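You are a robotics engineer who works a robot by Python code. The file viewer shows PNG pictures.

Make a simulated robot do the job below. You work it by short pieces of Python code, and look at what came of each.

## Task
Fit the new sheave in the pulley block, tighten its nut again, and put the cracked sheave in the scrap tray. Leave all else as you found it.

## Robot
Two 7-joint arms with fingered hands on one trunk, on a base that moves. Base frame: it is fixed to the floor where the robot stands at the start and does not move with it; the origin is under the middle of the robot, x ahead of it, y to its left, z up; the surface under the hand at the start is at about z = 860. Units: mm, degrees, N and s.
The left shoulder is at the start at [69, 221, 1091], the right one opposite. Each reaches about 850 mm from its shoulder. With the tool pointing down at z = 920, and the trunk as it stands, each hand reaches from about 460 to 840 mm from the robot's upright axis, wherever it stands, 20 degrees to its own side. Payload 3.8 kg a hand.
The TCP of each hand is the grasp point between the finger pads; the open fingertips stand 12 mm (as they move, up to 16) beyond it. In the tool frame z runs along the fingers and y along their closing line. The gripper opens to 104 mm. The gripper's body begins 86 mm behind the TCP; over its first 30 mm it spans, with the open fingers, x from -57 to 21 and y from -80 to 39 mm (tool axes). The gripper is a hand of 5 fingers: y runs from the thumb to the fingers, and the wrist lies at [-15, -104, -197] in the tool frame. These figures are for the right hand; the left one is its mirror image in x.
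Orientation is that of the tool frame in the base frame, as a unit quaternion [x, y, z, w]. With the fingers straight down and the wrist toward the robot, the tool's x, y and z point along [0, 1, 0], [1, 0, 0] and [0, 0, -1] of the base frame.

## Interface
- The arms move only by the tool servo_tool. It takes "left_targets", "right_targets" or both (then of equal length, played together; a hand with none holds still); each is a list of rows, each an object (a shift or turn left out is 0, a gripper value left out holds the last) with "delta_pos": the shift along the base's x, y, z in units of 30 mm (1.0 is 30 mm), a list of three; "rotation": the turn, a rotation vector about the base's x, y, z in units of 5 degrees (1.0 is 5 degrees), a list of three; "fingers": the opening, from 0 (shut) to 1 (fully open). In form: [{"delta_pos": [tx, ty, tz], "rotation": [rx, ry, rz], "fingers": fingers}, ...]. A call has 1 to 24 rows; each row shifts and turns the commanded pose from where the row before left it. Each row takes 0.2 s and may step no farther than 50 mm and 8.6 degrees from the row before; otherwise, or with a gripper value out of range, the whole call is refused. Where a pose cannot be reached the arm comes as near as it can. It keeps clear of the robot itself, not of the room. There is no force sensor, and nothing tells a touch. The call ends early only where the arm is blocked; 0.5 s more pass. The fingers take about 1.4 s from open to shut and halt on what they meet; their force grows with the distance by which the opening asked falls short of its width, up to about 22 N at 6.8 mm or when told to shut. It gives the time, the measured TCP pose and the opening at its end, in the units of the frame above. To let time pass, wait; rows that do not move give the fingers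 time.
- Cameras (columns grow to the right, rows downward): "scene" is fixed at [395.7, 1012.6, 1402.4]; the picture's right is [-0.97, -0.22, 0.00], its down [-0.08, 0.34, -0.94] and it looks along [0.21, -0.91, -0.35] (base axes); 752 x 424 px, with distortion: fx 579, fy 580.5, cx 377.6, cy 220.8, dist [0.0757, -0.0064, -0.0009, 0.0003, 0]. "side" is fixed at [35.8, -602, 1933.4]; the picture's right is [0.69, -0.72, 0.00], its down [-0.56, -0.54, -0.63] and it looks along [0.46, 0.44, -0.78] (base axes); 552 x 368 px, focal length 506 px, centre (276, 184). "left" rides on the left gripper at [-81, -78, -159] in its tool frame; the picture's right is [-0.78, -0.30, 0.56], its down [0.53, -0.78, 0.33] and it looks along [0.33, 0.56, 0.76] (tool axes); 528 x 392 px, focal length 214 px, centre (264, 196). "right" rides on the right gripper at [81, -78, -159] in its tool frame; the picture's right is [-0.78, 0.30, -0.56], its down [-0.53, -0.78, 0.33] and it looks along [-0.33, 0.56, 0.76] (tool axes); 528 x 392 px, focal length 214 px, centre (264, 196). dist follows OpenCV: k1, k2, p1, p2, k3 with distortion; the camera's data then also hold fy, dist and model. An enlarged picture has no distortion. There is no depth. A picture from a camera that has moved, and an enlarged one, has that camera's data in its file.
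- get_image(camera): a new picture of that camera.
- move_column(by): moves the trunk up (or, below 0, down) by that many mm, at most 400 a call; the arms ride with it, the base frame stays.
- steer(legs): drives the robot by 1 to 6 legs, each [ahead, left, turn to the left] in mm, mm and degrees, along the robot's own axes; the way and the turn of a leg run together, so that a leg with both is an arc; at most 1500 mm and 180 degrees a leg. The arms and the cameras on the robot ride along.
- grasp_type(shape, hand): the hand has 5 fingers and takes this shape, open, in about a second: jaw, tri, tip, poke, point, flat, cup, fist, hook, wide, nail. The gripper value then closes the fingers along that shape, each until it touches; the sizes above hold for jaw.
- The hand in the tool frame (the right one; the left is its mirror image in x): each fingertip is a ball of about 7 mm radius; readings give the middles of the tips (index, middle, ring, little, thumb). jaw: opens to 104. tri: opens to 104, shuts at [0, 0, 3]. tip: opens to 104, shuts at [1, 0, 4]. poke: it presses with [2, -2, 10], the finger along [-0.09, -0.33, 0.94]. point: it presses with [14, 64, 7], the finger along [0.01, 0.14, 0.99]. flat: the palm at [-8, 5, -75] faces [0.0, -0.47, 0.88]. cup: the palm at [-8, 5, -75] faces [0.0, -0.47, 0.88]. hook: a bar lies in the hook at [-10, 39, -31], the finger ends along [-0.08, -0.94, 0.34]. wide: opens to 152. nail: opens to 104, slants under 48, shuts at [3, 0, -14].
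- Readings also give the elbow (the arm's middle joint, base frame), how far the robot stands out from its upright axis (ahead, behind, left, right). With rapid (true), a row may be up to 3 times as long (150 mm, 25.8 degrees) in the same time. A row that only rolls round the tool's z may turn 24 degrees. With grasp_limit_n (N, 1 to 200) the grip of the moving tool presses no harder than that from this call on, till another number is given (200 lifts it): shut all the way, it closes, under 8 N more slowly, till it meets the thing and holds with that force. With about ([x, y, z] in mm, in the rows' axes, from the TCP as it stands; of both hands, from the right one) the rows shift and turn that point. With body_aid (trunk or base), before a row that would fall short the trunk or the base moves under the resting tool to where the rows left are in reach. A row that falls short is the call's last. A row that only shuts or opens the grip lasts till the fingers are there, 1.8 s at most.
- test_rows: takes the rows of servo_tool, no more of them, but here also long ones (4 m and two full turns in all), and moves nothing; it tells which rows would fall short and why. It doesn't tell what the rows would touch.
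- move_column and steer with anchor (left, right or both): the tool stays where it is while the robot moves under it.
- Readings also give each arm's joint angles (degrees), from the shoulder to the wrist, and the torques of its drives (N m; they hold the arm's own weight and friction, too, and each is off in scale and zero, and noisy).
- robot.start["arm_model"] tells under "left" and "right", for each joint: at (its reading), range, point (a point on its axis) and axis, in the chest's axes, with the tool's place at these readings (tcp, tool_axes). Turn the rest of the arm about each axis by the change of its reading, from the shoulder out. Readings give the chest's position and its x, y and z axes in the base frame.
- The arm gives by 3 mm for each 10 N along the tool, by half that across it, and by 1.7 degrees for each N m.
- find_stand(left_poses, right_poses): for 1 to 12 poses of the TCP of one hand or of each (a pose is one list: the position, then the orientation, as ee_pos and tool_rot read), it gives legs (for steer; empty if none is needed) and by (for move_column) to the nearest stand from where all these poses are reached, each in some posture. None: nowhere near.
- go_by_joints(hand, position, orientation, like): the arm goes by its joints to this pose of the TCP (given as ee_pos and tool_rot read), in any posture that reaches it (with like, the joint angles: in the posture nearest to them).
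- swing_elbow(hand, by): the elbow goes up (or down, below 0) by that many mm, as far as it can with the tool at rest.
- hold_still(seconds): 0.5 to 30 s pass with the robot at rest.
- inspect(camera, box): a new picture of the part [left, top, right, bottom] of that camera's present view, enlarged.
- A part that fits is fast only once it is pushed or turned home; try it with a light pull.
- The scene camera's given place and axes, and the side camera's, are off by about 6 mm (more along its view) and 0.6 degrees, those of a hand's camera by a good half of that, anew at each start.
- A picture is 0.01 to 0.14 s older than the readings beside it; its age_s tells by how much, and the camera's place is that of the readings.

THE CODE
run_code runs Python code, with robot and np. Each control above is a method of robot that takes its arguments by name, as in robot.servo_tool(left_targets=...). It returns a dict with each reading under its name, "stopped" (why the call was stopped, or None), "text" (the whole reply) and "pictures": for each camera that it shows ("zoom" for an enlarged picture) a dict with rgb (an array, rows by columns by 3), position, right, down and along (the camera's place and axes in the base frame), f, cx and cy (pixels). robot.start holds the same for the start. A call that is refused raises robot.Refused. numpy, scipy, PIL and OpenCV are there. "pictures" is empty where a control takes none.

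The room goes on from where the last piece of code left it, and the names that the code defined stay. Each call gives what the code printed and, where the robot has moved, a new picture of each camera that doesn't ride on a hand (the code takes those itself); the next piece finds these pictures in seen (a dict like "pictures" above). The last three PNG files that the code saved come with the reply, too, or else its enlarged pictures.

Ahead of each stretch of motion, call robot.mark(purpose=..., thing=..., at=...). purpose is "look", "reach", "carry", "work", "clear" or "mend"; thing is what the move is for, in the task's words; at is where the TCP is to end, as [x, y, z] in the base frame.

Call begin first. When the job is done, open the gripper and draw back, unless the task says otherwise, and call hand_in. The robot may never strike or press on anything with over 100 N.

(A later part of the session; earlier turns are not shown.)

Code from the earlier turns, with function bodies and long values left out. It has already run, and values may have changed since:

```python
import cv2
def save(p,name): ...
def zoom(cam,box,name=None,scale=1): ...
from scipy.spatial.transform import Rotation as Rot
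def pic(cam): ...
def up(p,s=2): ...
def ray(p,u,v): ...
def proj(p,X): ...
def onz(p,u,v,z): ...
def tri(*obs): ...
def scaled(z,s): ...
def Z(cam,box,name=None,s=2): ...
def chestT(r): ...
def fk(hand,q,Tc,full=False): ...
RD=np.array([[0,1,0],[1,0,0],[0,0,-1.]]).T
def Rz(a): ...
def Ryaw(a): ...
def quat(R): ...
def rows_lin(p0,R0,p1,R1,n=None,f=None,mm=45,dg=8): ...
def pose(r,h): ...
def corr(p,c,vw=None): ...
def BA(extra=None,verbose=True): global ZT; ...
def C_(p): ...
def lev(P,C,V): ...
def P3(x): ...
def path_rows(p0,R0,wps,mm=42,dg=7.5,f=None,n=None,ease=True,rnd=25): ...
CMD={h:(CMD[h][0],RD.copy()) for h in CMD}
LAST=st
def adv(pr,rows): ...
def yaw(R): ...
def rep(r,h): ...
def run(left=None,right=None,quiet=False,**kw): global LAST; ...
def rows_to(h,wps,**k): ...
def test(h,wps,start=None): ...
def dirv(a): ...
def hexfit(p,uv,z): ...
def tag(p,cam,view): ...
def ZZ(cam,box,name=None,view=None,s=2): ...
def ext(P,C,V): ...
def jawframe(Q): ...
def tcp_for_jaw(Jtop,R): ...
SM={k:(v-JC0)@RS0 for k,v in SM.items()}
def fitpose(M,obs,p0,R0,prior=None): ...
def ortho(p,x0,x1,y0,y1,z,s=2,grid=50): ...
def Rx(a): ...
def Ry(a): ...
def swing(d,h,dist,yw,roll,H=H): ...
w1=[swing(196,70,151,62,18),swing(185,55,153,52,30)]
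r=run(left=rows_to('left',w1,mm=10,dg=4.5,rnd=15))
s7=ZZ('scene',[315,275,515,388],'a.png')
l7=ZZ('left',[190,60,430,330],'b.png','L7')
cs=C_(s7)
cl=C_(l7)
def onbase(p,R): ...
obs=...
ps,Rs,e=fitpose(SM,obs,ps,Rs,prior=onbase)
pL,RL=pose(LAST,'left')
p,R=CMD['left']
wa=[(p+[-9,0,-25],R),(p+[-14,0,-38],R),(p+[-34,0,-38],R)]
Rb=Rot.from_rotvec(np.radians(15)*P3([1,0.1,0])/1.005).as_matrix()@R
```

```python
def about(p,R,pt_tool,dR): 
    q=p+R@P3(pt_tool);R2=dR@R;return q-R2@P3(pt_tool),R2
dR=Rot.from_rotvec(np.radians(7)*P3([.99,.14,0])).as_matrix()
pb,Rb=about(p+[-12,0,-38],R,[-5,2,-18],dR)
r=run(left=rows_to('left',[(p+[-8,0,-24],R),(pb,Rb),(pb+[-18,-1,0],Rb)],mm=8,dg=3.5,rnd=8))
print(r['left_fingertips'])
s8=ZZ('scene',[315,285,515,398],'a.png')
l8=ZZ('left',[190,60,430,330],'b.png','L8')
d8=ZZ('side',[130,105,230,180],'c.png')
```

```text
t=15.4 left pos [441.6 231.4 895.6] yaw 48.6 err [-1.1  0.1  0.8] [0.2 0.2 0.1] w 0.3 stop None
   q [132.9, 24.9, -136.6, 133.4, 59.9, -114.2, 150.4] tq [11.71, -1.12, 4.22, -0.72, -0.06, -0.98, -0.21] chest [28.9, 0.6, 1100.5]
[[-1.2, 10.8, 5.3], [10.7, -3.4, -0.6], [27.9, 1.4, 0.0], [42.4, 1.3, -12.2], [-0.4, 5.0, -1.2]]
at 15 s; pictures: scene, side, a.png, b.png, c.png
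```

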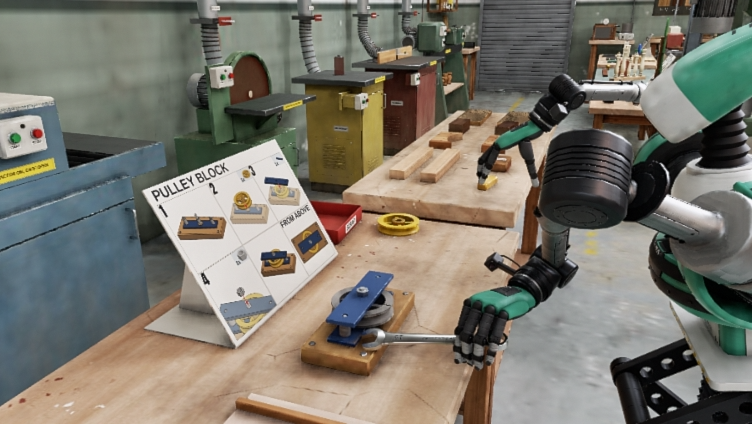

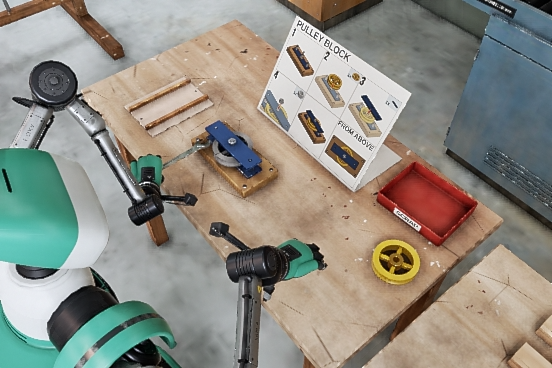

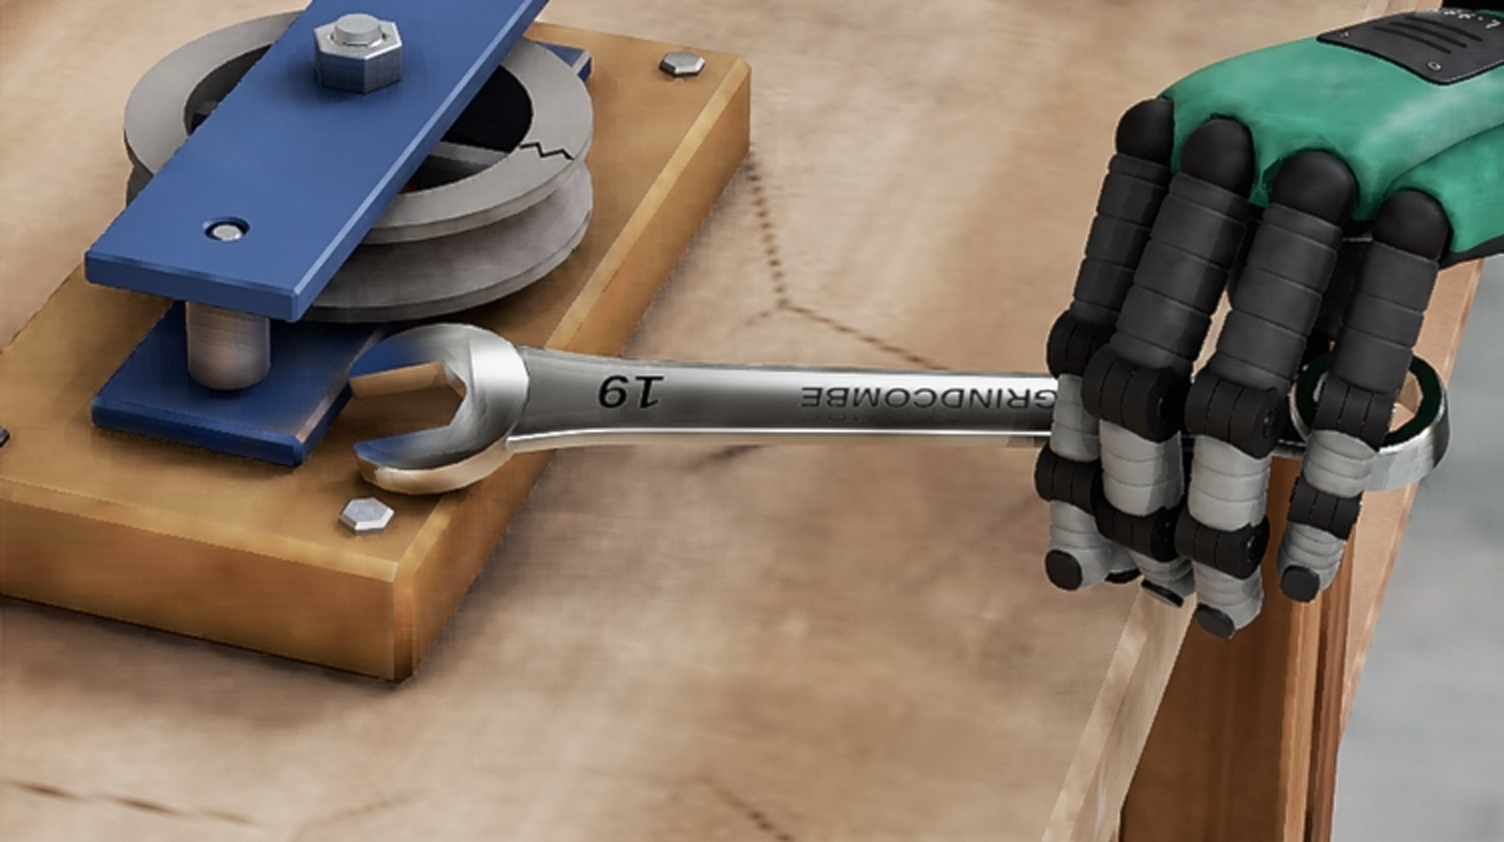

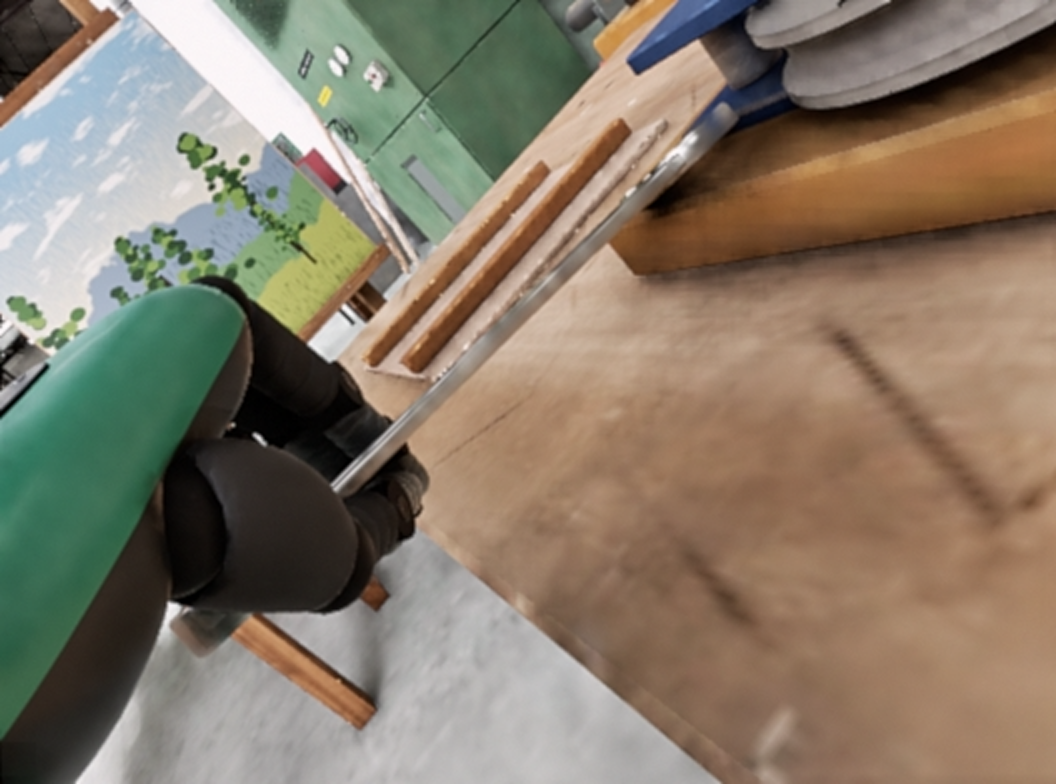

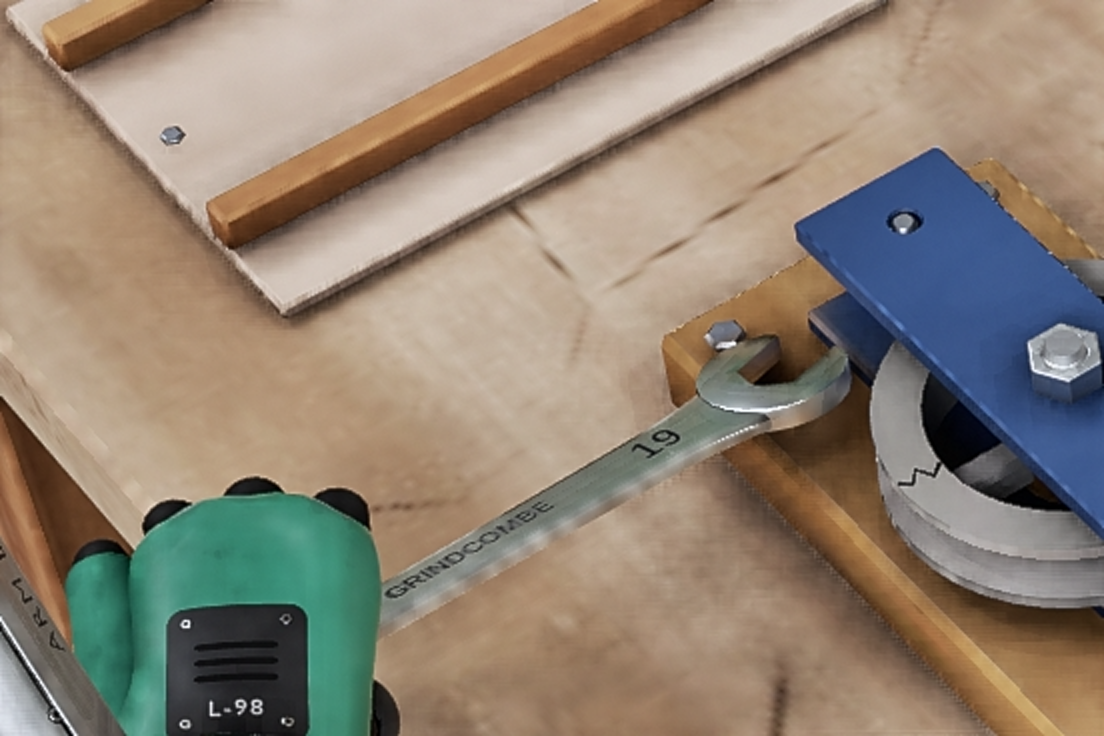

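```python
cs=C_(s8);cd=C_(d8)
obs=[(cs,'jTF',354,445),(cs,'jIF',448,424),(cs,'jIN',444,363),(cs,'jTN',349,377),(cs,'nine',612,399),(cs,'ringT',1368,400),(cd,'jTF',776,337),(cd,'jTN',838,347),(cd,'jIN',795,382),(cd,'jIF',738,372),(cd,'nine',667,435)]
ps,Rs,e=fitpose(SM,obs,[600,225,905],Rot.from_euler('zx',[178,0],degrees=True).as_matrix());print(ps,'\n',np.round(Rs,2).tolist(),e)
pL,RL=pose(LAST,'left');print('in tool',(ps-pL)@RL,np.round(RL.T@Rs,2).tolist())
for s_ in (140,150,160,170,203):print(s_,(ps+Rs@[s_,0,-3.6]-pL)@RL,ps+Rs@[s_,0,-3.6])
rim=np.array([ps+Rs@[3+21*np.cos(a),21*np.sin(a),-7.3] for a in np.radians(range(0,360,10))]);print(rim[rim[:,2].argmin()])
print('base corner',onz(cd,664,338,887),onz(cs,398,570,887),'rail',[onz(cd,u,v,879) for u,v in[(207,203),(222,220),(597,0)]], 'board',onz(cd,288,310,865))
print(Rot.from_matrix(RD.T@RL).as_euler('ZXY',degrees=True))
```

```text
[595.9 220.6 901.8] 
 [[-0.99, 0.03, 0.12], [-0.0, -0.97, 0.26], [0.13, 0.25, 0.96]] [-1.  -0.   0.3  2.3 -2.  -0.6 -0.6  1.  -1.4 -2.9  4.6  0.2  3.3 -1.4 -0.2  0.6 -0.3  1.6  0.2 -0.1 -1.9  0. ]
in tool [-127.5   80.7   34.3] [[0.79, -0.59, 0.15], [-0.47, -0.43, 0.77], [-0.39, -0.68, -0.62]]
140 [-17.1  12.6 -18.5] [456.6 219.5 916.3]
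150 [ -9.2   8.  -22.4] [446.7 219.5 917.6]
160 [ -1.3   3.3 -26.4] [436.7 219.5 918.9]
170 [  6.7  -1.4 -30.3] [426.8 219.5 920.2]
203 [ 32.8 -16.8 -43.3] [394.1 219.4 924.4]
[601.8 236.3 889.2]
base corner [589.  265.3 887. ] [590.1 263.3 887. ] rail [array([534.8, 413.8, 879. ]), array([533.6, 404.7, 879. ]), array([672.9, 398.1, 879. ])] board [530.7 373.4 865. ]
[-48.6 -34.8   6.5]
at 15 s; pictures: none, as the robot has not moved
```

```python
Lp=P3([-3,4,-25]);Hc=P3([613,236,889])
p,R=CMD['left']
ws=[(p+[11,0,0],R)]+[swing(d,h,165.5,yw,ro,Hc) for d,h,yw,ro in [(174,30,42,35),(160,31,35,35),(146,32,28,34),(131,32,21,33),(116,33,13,31),(101,33,5,28)]]
for w in ws:print(w[0])
test('left',ws)
r=run(left=rows_to('left',ws,mm=16,dg=4,rnd=18))
print(r['left_fingertips'])
s9=ZZ('scene',[290,305,500,424],'a.png')
l9=ZZ('left',[190,60,500,330],'b.png','L9')
d9=ZZ('side',[130,85,230,160],'c.png')
```

```text
[453.7 231.3 894.8]
[457.3 262.6 896.2]
[467.6 300.4 897.2]
[486.4 334.5 898. ]
[515.  365.  897.9]
[550.4 386.8 898.5]
[590.  398.9 898. ]
left hand would fall short: row 3 (row 3: joint 3, 4 at its end (1 is at the shoulder); short by 10.0 mm and 2.0 degrees; another posture of the arm reaches the last pose; with body_aid the robot looks for a place from which the rows are in reach)
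left fingertips at the last pose, as now bent (base frame): [[602.0, 399.0, 900.0], [586.0, 409.0, 899.0], [588.0, 428.0, 900.0], [582.0, 441.0, 911.0], [594.0, 400.0, 902.0]]
t=17.1 left pos [466.2 287.2 898.9] yaw 37.4 err [-123.8 -111.7    0.9] [ 2.8 -6.5 32.5] w 0.3 stop None
   q [135.8, 53.9, -146.6, 143.4, 21.4, -104.2, 130.7] tq [9.59, -4.5, 5.1, 0.42, -0.62, -0.64, -0.13] chest [29.2, -1.1, 1101.8]
[[-1.2, 10.8, 5.3], [10.7, -3.4, -0.6], [27.9, 1.4, 0.0], [42.8, 2.2, -12.3], [-0.4, 5.0, -1.2]]
at 17 s; pictures: scene, side, a.png, b.png, c.png
```

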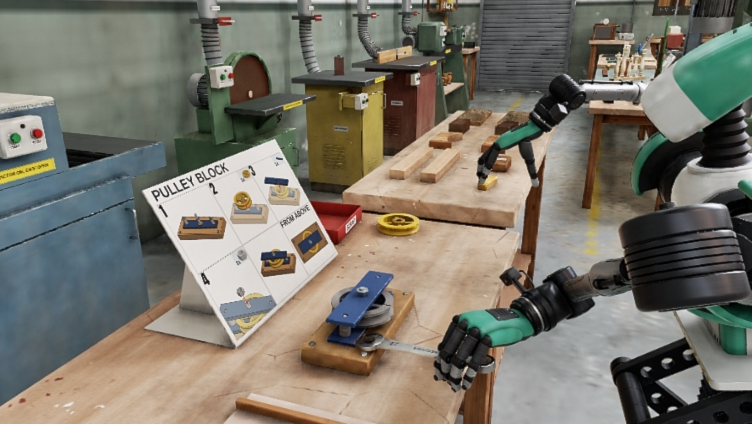

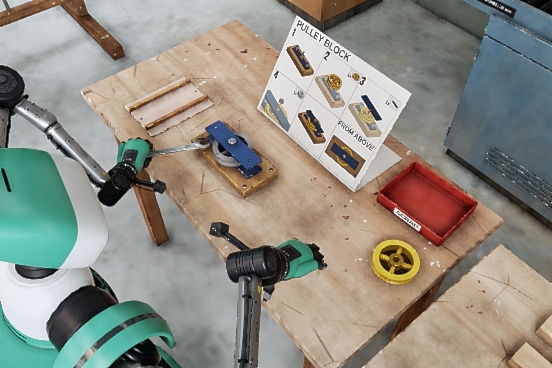

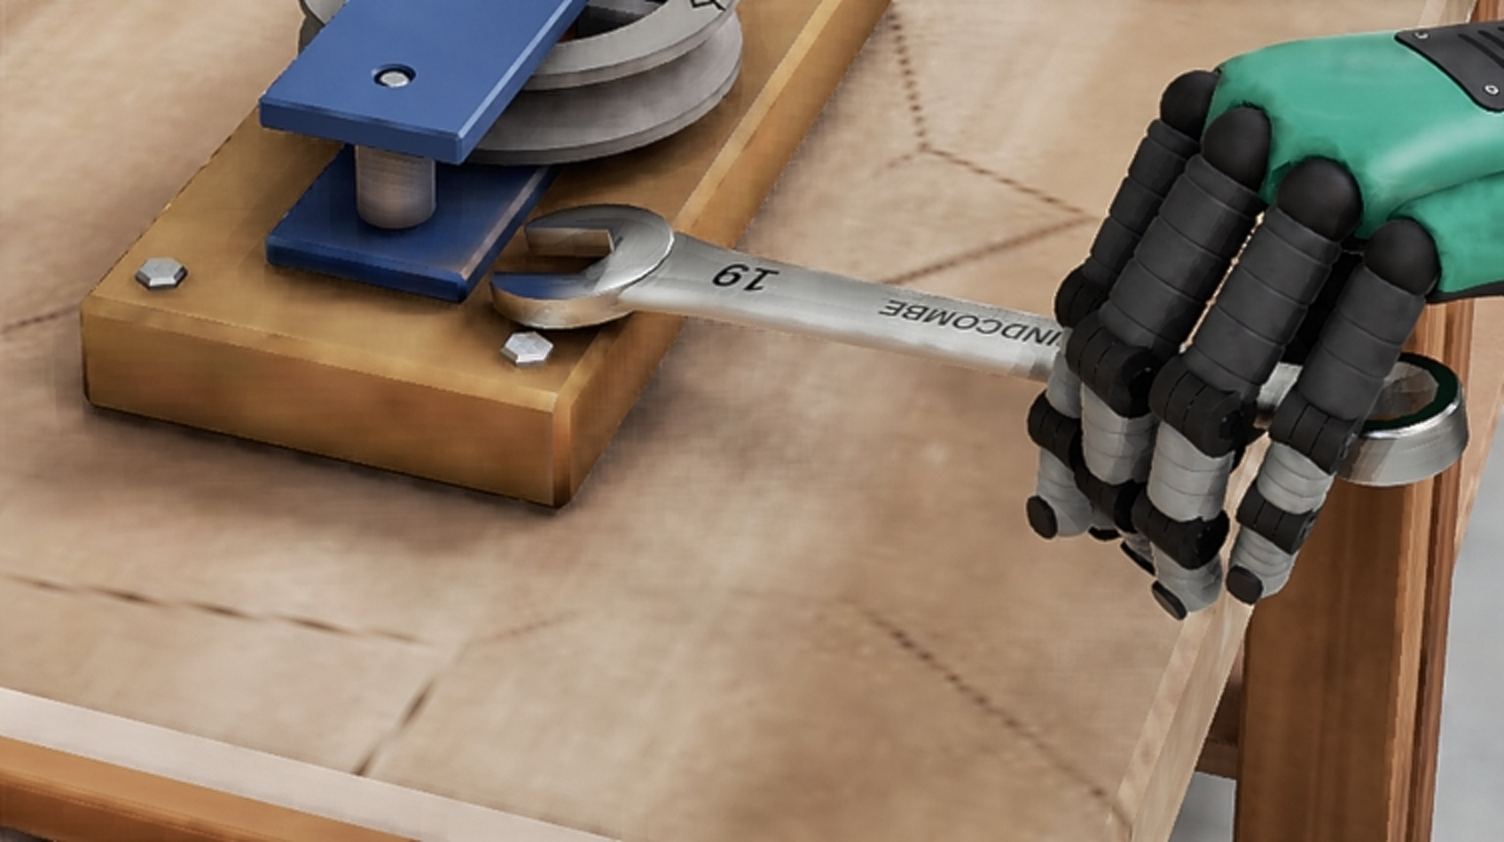

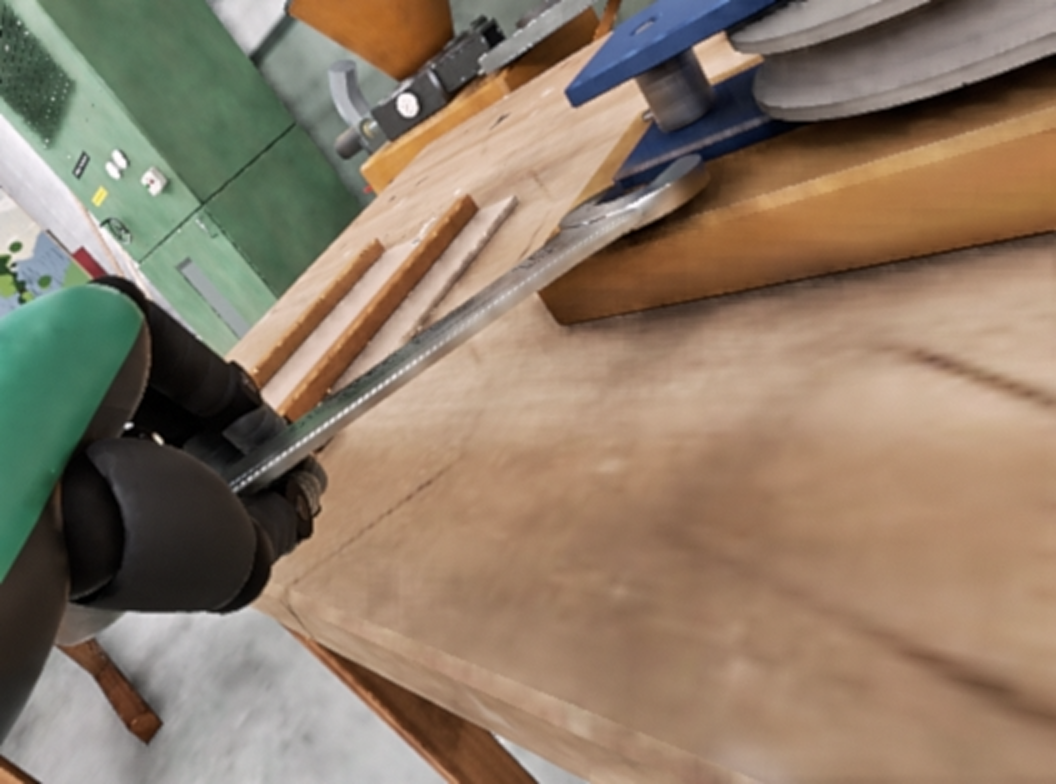

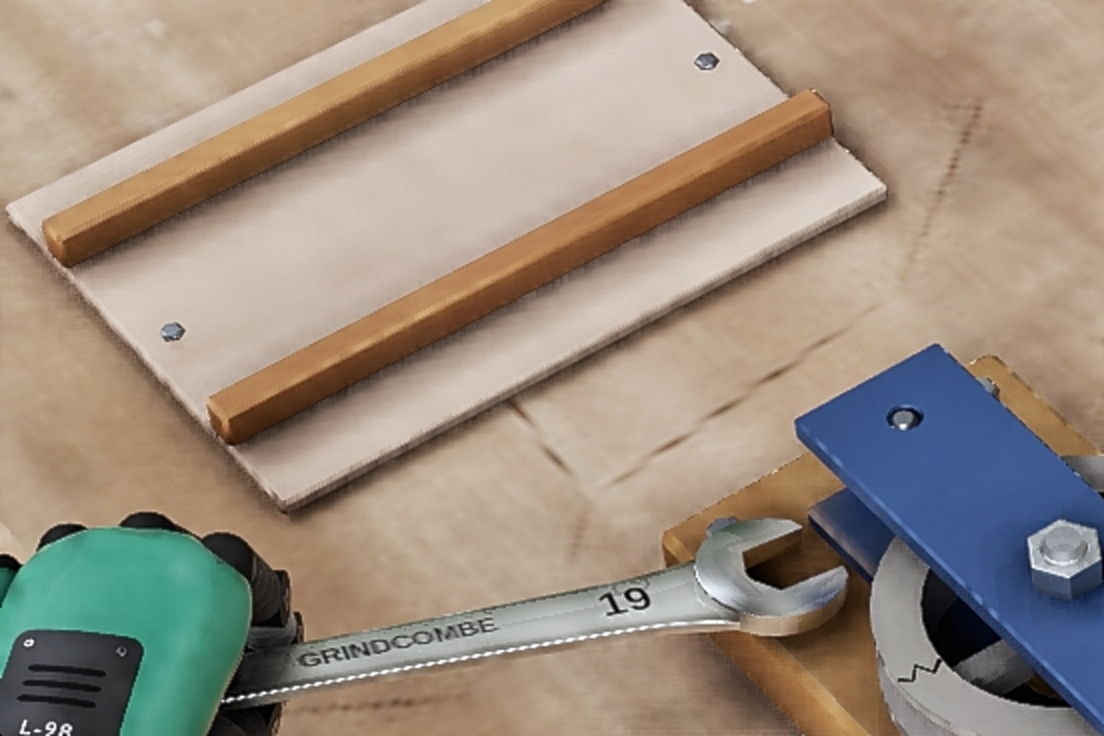

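```python
print(LAST['text'][:700])
def sync(h): CMD[h]=pose(LAST,h)
sync('left')
cs=C_(s9);cd=C_(d9)
obs=[(cs,'jTF',493,274),(cs,'jIN',608,232),(cs,'jTN',526,226),(cs,'nine',727,275),(cs,'ringT',1380,392),(cd,'jTF',800,526),(cd,'jTN',843,568),(cd,'jIN',779,591),(cd,'jIF',741,551),(cd,'nine',637,595)]
ps,Rs,e=fitpose(SM,obs,[600,225,905],Rot.from_euler('zx',[160,0],degrees=True).as_matrix());print(ps,'\n',np.round(Rs,2).tolist(),e)
pL,RL=pose(LAST,'left');print('in tool',(ps-pL)@RL,np.round(RL.T@Rs,2).tolist())
for s_ in (130,140,150,160,203):print(s_,(ps+Rs@[s_,0,-3.6]-pL)@RL,ps+Rs@[s_,0,-3.6])
rim=np.array([ps+Rs@[3+21*np.cos(a),21*np.sin(a),-7.3] for a in np.radians(range(0,360,10))]);print(rim[rim[:,2].argmin()])
print(Rot.from_matrix(RD.T@RL).as_euler('ZXY',degrees=True))
```

```text
time_s: 17.1
left_ee_pos: [466.2, 287.2, 898.9]
left_tool_rot: [0.422, 0.855, 0.271, 0.131]
left_width: 0.3
left_shape: jaw
left_fingertips: [[-1.2, 10.8, 5.3], [10.7, -3.4, -0.6], [27.9, 1.4, 0.0], [42.8, 2.2, -12.3], [-0.4, 5.0, -1.2]]
left_joint angles: [135.8, 53.9, -146.6, 143.4, 21.4, -104.2, 130.7]
left_joint torques: [9.59, -4.5, 5.1, 0.42, -0.62, -0.64, -0.13]
left_elbow: [233.8, 448.9, 1177.8]
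left hand out of reach, approached as far as the arm can: row 6 (row 6: joint 3, 4 at its end (1 is at the shoulder); short by 8.0 mm and 1.0 degrees)
right_ee_pos: [400.2, -282.0, 1035.8]
right_tool_rot: [0.707, 0.707, -0.001, 0.0]
right_width: 103.7
right_shape: jaw
right_fingertips: [[6.2,
[597.  222.7 899.2] 
 [[-0.91, -0.37, 0.19], [0.37, -0.93, -0.03], [0.18, 0.04, 0.98]] [ 0.2 -1.4  0.5 -1.6  0.2  1.9 -1.5  1.5  1.3 -0.   1.4  1.3 -0.5 -0.1  1.5 -0.1  0.1  0.6 -1.5 -2.3]
in tool [-130.9   53.3   36.2] [[0.85, -0.51, -0.13], [-0.3, -0.68, 0.67], [-0.43, -0.53, -0.73]]
130 [-20.   11.4 -17.3] [478.  270.8 919.5]
140 [-11.5   8.3 -21.7] [468.9 274.5 921.4]
150 [ -3.1   5.3 -26. ] [459.7 278.2 923.2]
160 [  5.4   2.3 -30.3] [450.6 281.9 925. ]
203 [ 42.  -10.8 -48.9] [411.5 297.8 932.9]
[613.1 219.7 888.7]
[-37.4 -35.    0.3]
at 17 s; pictures: none, as the robot has not moved
```

```python
t=robot.test_rows(left_targets=[{'delta_pos':[0,0,0]}]);print(t['text']);print(pL+P3(LAST['left_fingertips'])@RL.T)
def ok(h,rows):
    t=robot.test_rows(**{h+'_targets':rows[:24]})['text']
    if 'fall short' in t: print(t);return False
    return True
_run=run
def run(left=None,right=None,check=True,**kw):
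    if check:
        for h,rows in(('left',left),('right',right)):
            if rows and any('delta_pos' in x or 'rotation' in x for x in rows) and not ok(h,[x or {'delta_pos':[0,0,0]} for x in rows]): raise RuntimeError('not in reach; nothing moved')
    r=_run(left=left,right=right,**kw)
    if 'out of reach' in r['text'] or r['stopped']:
        print([l for l in r['text'].split('\n') if 'reach' in l or 'block' in l])
        for h,rows in(('left',left),('right',right)):
            if rows:sync(h)
    return r
Lp=P3([-4,5,-25])
ws=[swing(d,h,dist,yw,ro,P3(Hc)) for d,h,dist,yw,ro,Hc in [(152,34,158.5,35,28,[606,218,889]),(142,34,158.5,31,25,[605,219,889]),(130,34,158.5,24,25,[603,220,889]),(116,34,160,15,25,[601,221,889]),(104,34,163,8,25,[599,222,889]),(93,34,168,3,22,[598,222,889])]]
for w in ws:print(w[0])
rows=rows_to('left',ws,mm=16,dg=4,rnd=18);print(len(rows),ok('left',rows))
```

```text
every row is in reach
left fingertips at the last pose, as now bent (base frame): [[476.0, 294.0, 900.0], [457.0, 294.0, 897.0], [449.0, 311.0, 898.0], [435.0, 319.0, 909.0], [468.0, 290.0, 901.0]]
[[476.4 293.5 900.8]
 [457.2 293.8 897.5]
 [450.1 310.  899.8]
 [436.  317.9 910.4]
 [469.2 288.9 902.8]]
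[473.  298.2 898.6]
[486.1 320.8 898.2]
[507.4 344.7 898.2]
[537.3 366.9 898.2]
[565.9 381.5 898.2]
[593.9 390.5 897.9]
13 True
at 17 s; pictures: scene, side
```

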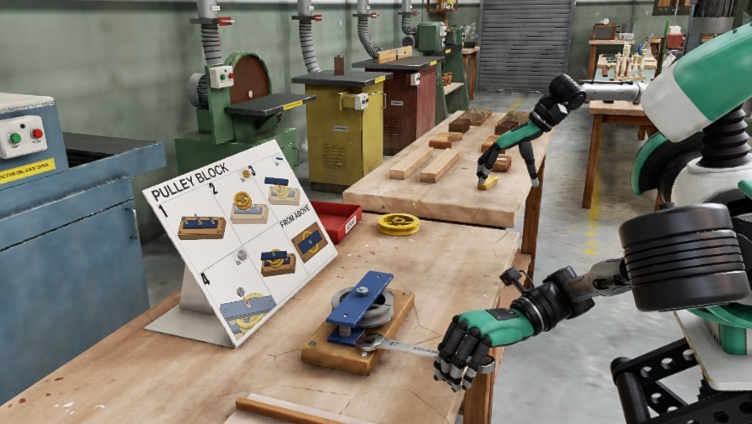

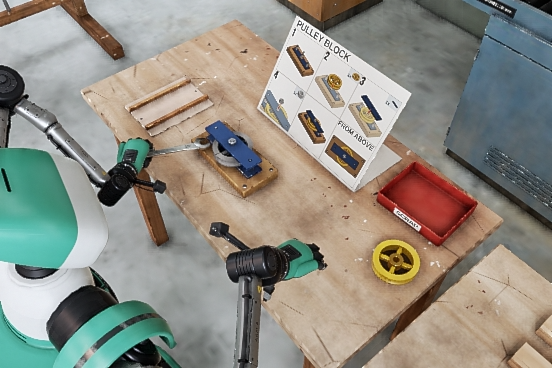

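```python
r=run(left=rows)
print(r['left_fingertips'])
s9=ZZ('scene',[270,305,480,424],'a.png')
l9=ZZ('left',[190,60,500,330],'b.png','L10')
d9=ZZ('side',[130,85,230,160],'c.png')
```

```text
t=20.3 left pos [593.6 390.6 897.5] yaw 3.3 err [-0.3  0.1 -0.4] [-0.3 -0.2  0.2] w 0.3 stop None
   q [141.4, 85.3, -138.7, 112.2, 41.5, -33.8, 58.3] tq [8.77, -7.29, 8.81, 0.49, -0.28, 0.87, -0.11] chest [30.0, 0.9, 1095.1]
[[-1.2, 10.8, 5.3], [10.7, -3.4, -0.6], [27.9, 1.4, 0.0], [42.6, 0.7, -12.1], [-0.4, 5.0, -1.2]]
at 20 s; pictures: scene, side, a.png, b.png, c.png
```

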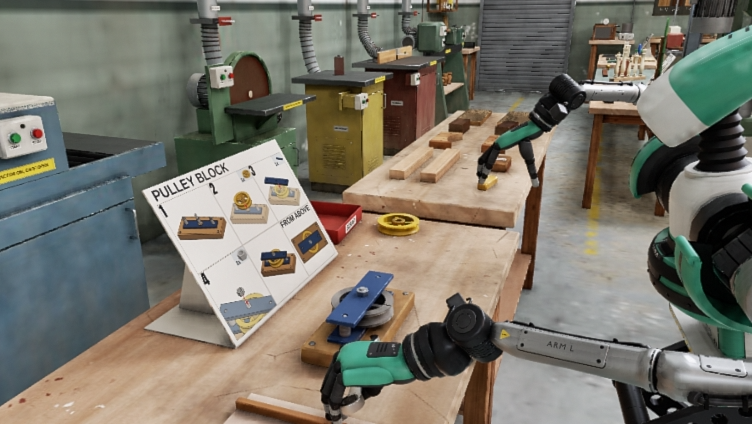

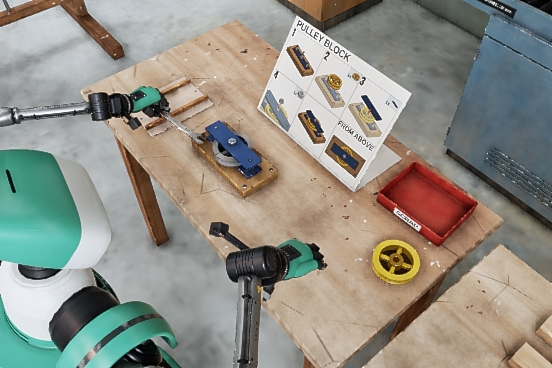

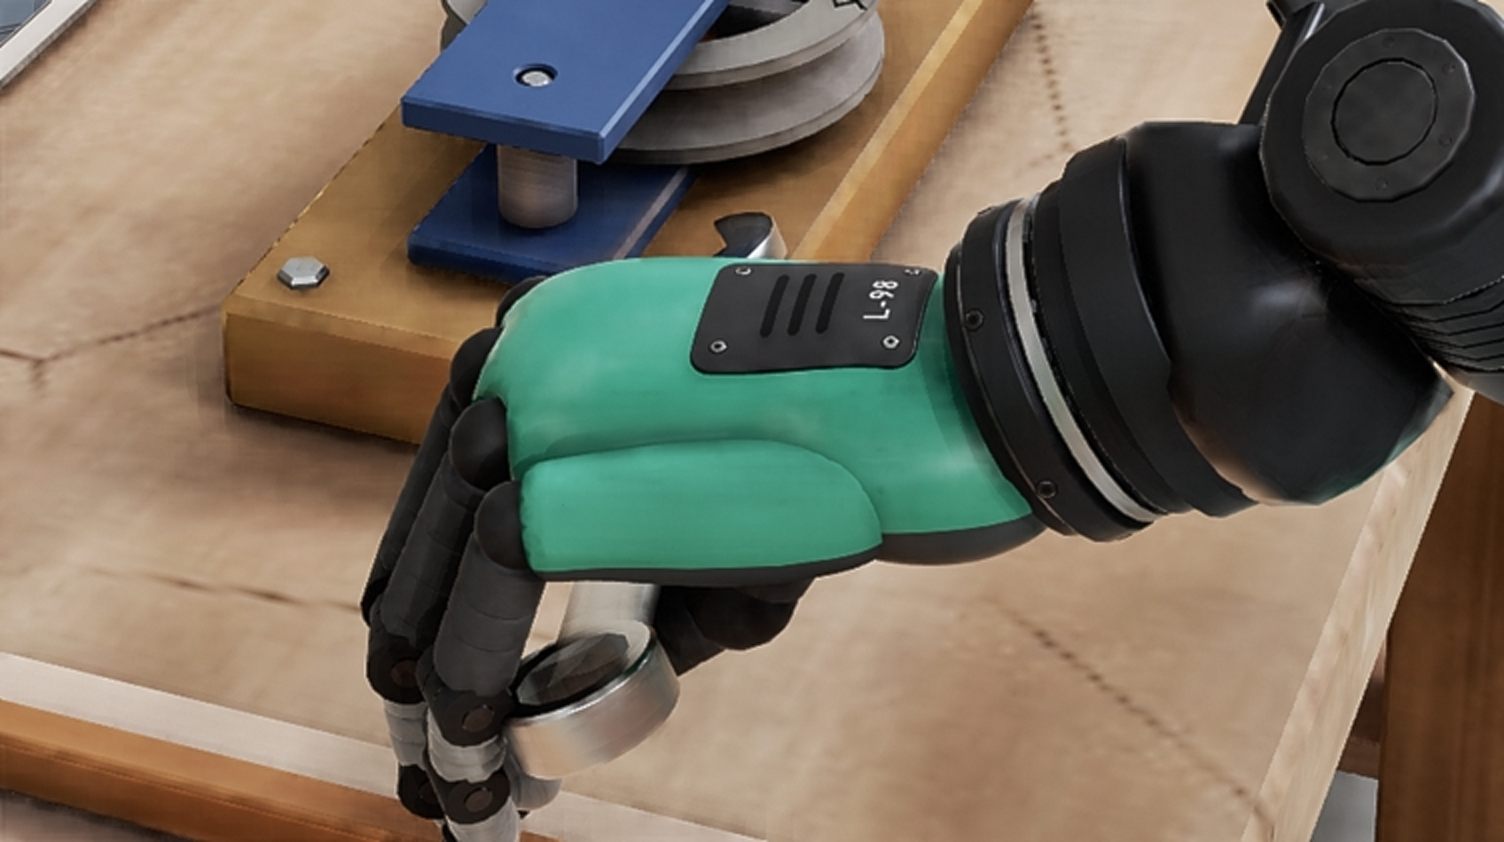

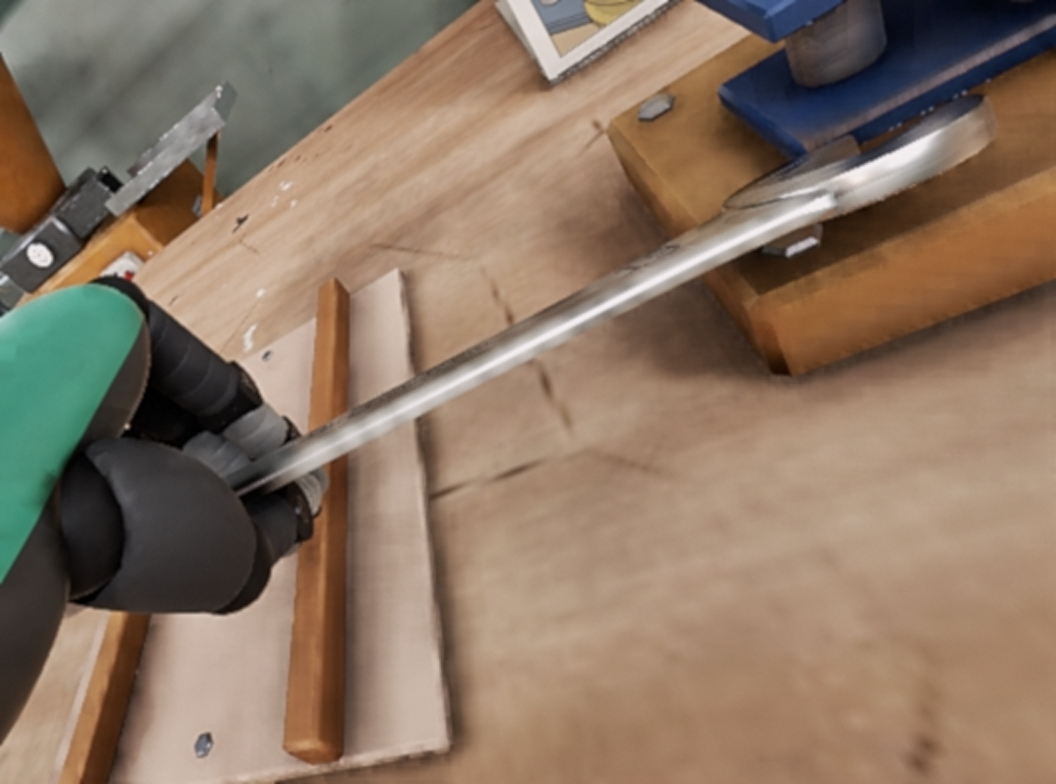

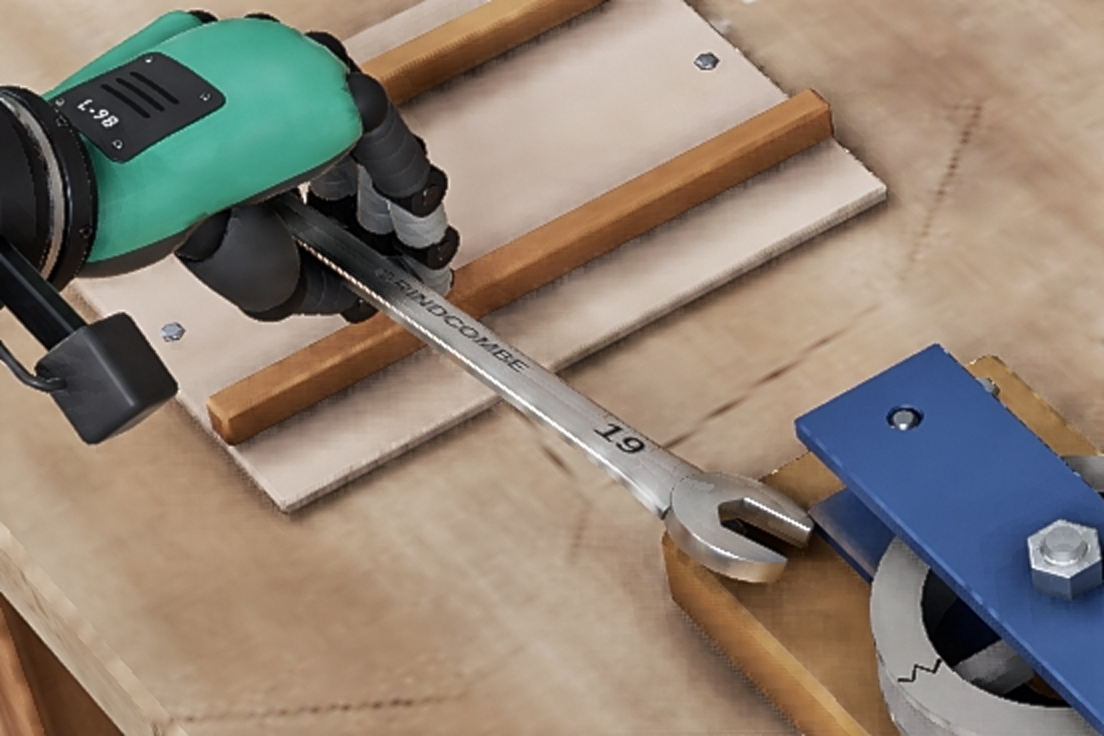

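```python
p,R=CMD['left']
R2=Ryaw(2)@Rx(-10);p2=P3([589.5,390.5,892.3])
rows=rows_to('left',[(p2,R2)],n=4)
rows+=[{'delta_pos':[0,0,0],'fingers':f} for f in (.05,.10,.14,.18,.22,.26,.31,.38,.45)]
r=run(left=rows)
print(r['left_fingertips'])
s9=ZZ('scene',[270,305,480,424],'a.png')
l9=ZZ('left',[190,60,500,330],'b.png','L11')
d9=ZZ('side',[130,85,230,160],'c.png')
```

```text
t=24.3 left pos [588.3 391.6 890.1] yaw 2.3 err [-1.2  1.1 -2.2] [-0.3 -0.2  0.3] w 45.2 stop None
   q [136.5, 80.1, -130.8, 105.9, 64.9, -41.3, 40.6] tq [9.81, -6.76, 8.34, -0.24, -0.03, 1.0, -0.18] chest [32.0, 0.2, 1094.9]
[[-5.5, 30.0, 4.1], [10.9, 29.9, 4.5], [27.7, 29.9, 0.0], [42.0, 32.8, -12.1], [0.2, -30.9, 3.9]]
at 24 s; pictures: scene, side, a.png, b.png, c.png
```

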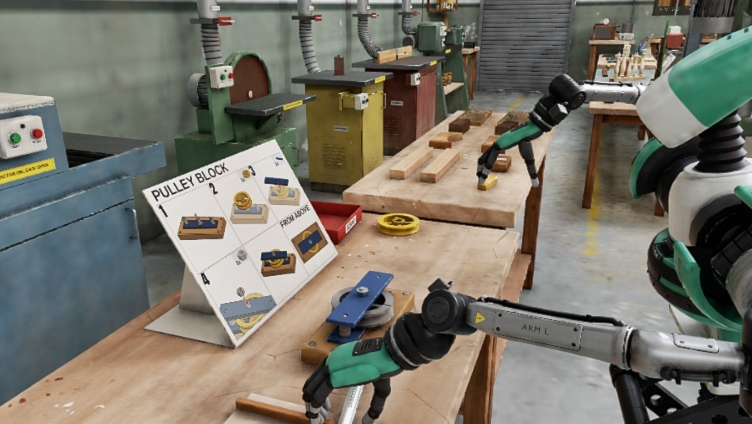

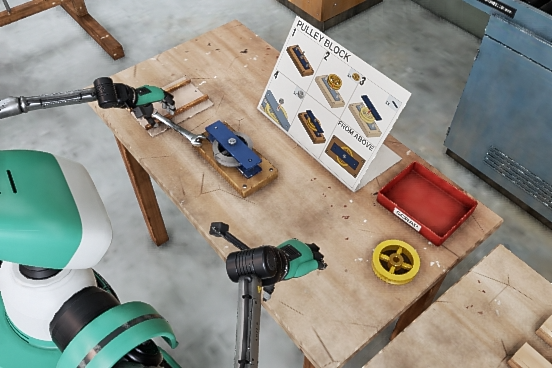

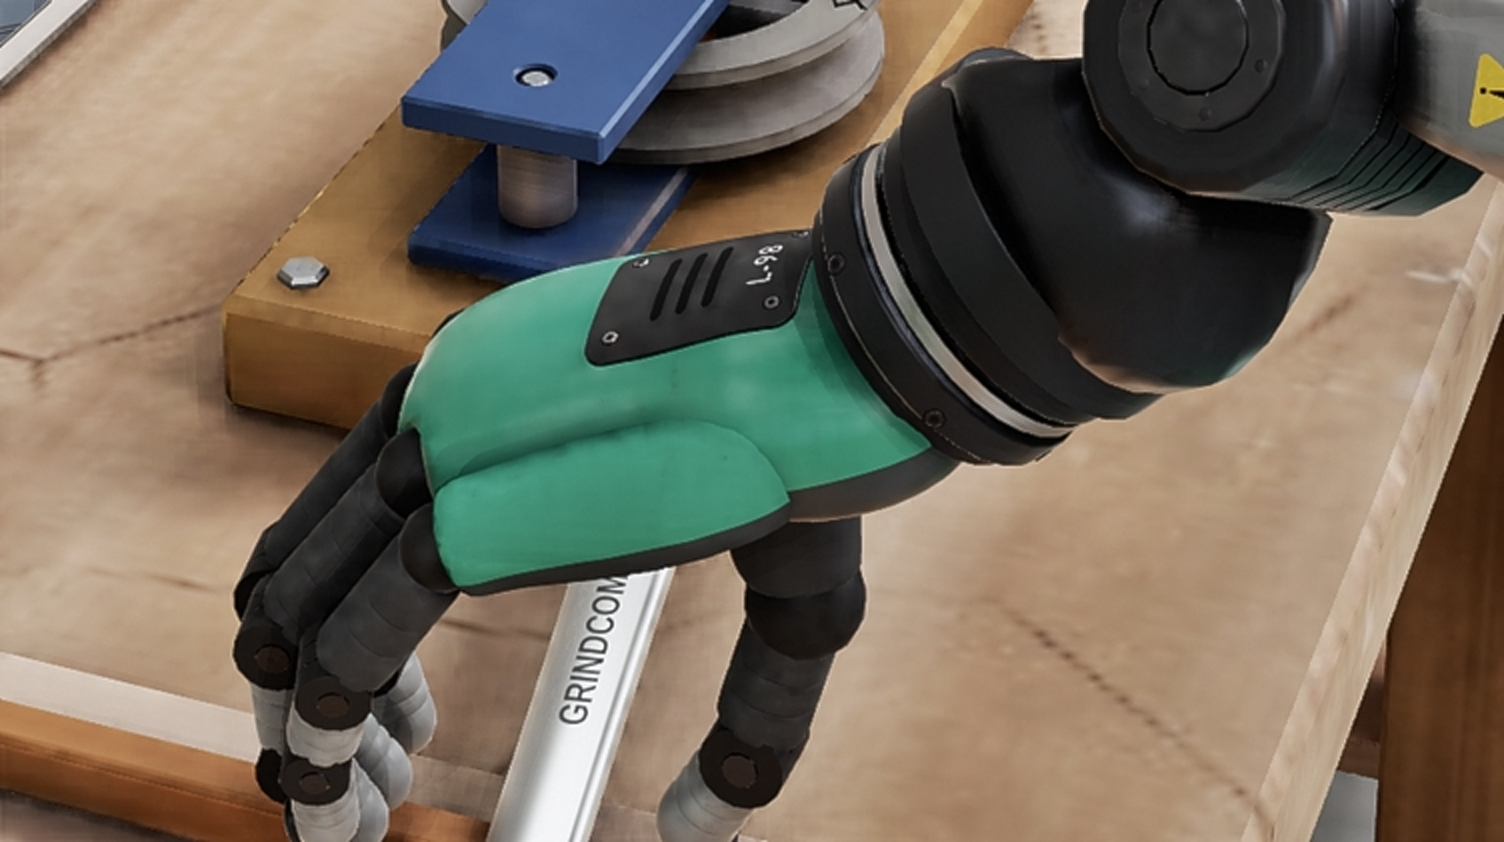

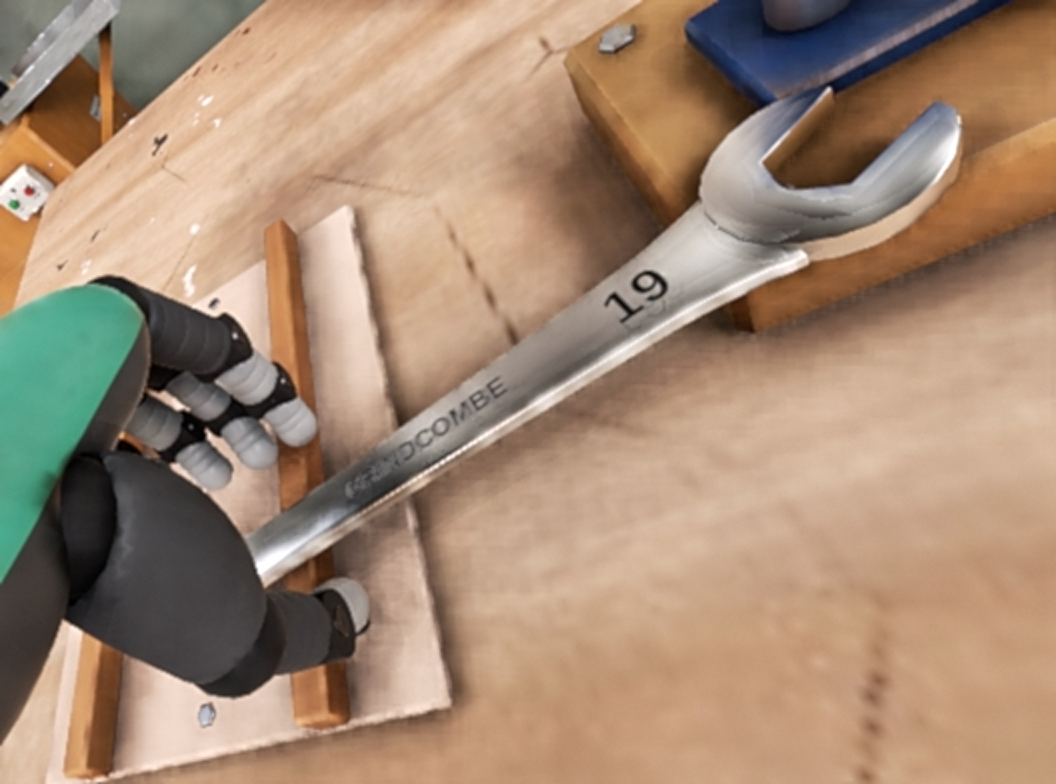

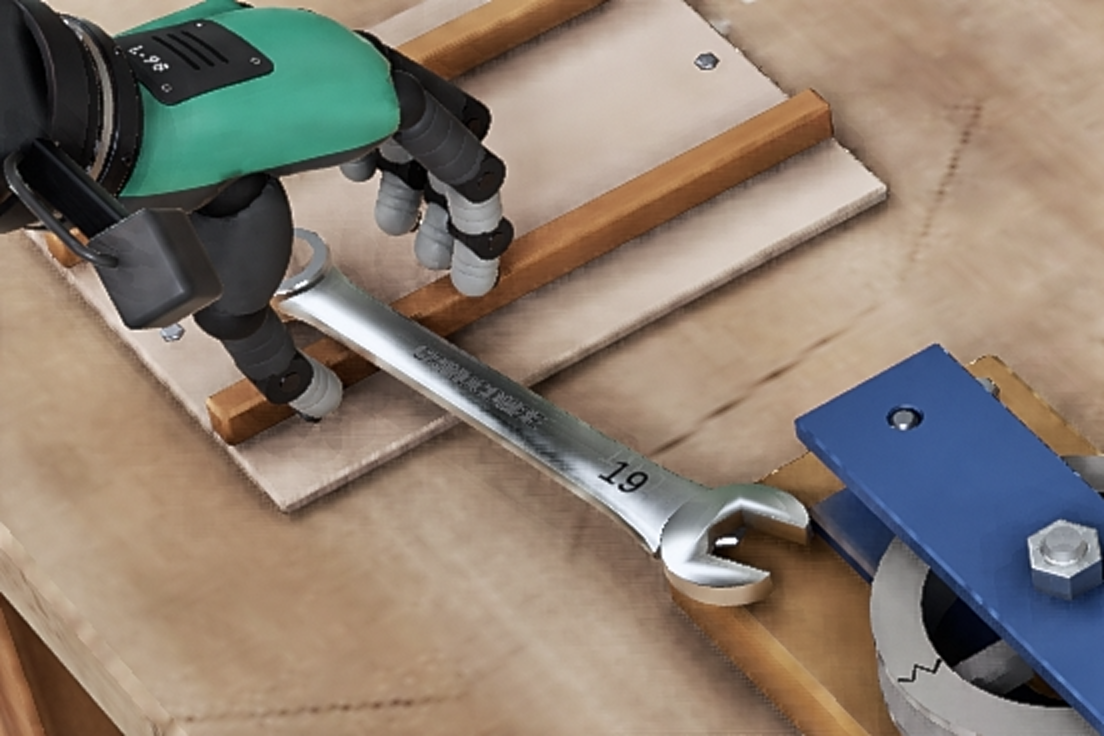

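```python
cl=C_(l9);cd=C_(d9)
obs=[(cl,'jTF',829,87),(cl,'jIF',764,162),(cl,'jIN',849,184),(cl,'jTN',935,102),(cl,'nine',650,285),(cd,'jTF',806,526),(cd,'jTN',770,574),(cd,'jIN',707,552),(cd,'jIF',739,510),(cd,'nine',637,478)]
ps,Rs,e=fitpose(SM,obs,[598,242,898],Rot.from_euler('zx',[92,0],degrees=True).as_matrix());print(ps,'\n',np.round(Rs,3).tolist(),e)
for s_ in (0,50,96,160,203):print(s_,ps+Rs@[s_,0,-3.7])
# edge-on picture taken earlier: thickness
im=l8['rgb'][100:520,320:760];save(cv2.resize(im,None,fx=2.5,fy=2.5,interpolation=cv2.INTER_CUBIC),'a.png');print(l8['f'])
s10=ZZ('scene',[325,385,385,424],'b.png',s=1)
l10=ZZ('left',[255,160,375,250],'c.png','L11')
```

```text
[598.7 240.2 897.7] 
 [[-0.073, -0.997, -0.006], [0.994, -0.073, 0.083], [-0.083, -0.0, 0.997]] [ 0.3  1.9 -3.5  2.2  3.9  1.1  2.2  0.3 -1.2 -1.3 -0.7 -1.3 -0.3 -2.8  1.   0.2  3.3 -2.1  0.4  0.6]
0 [598.7 239.9 894. ]
50 [595.1 289.6 889.9]
96 [591.7 335.3 886.1]
160 [587.1 399.  880.8]
203 [583.9 441.7 877.2]
621.0
at 24 s; pictures: a.png, b.png, c.png
```

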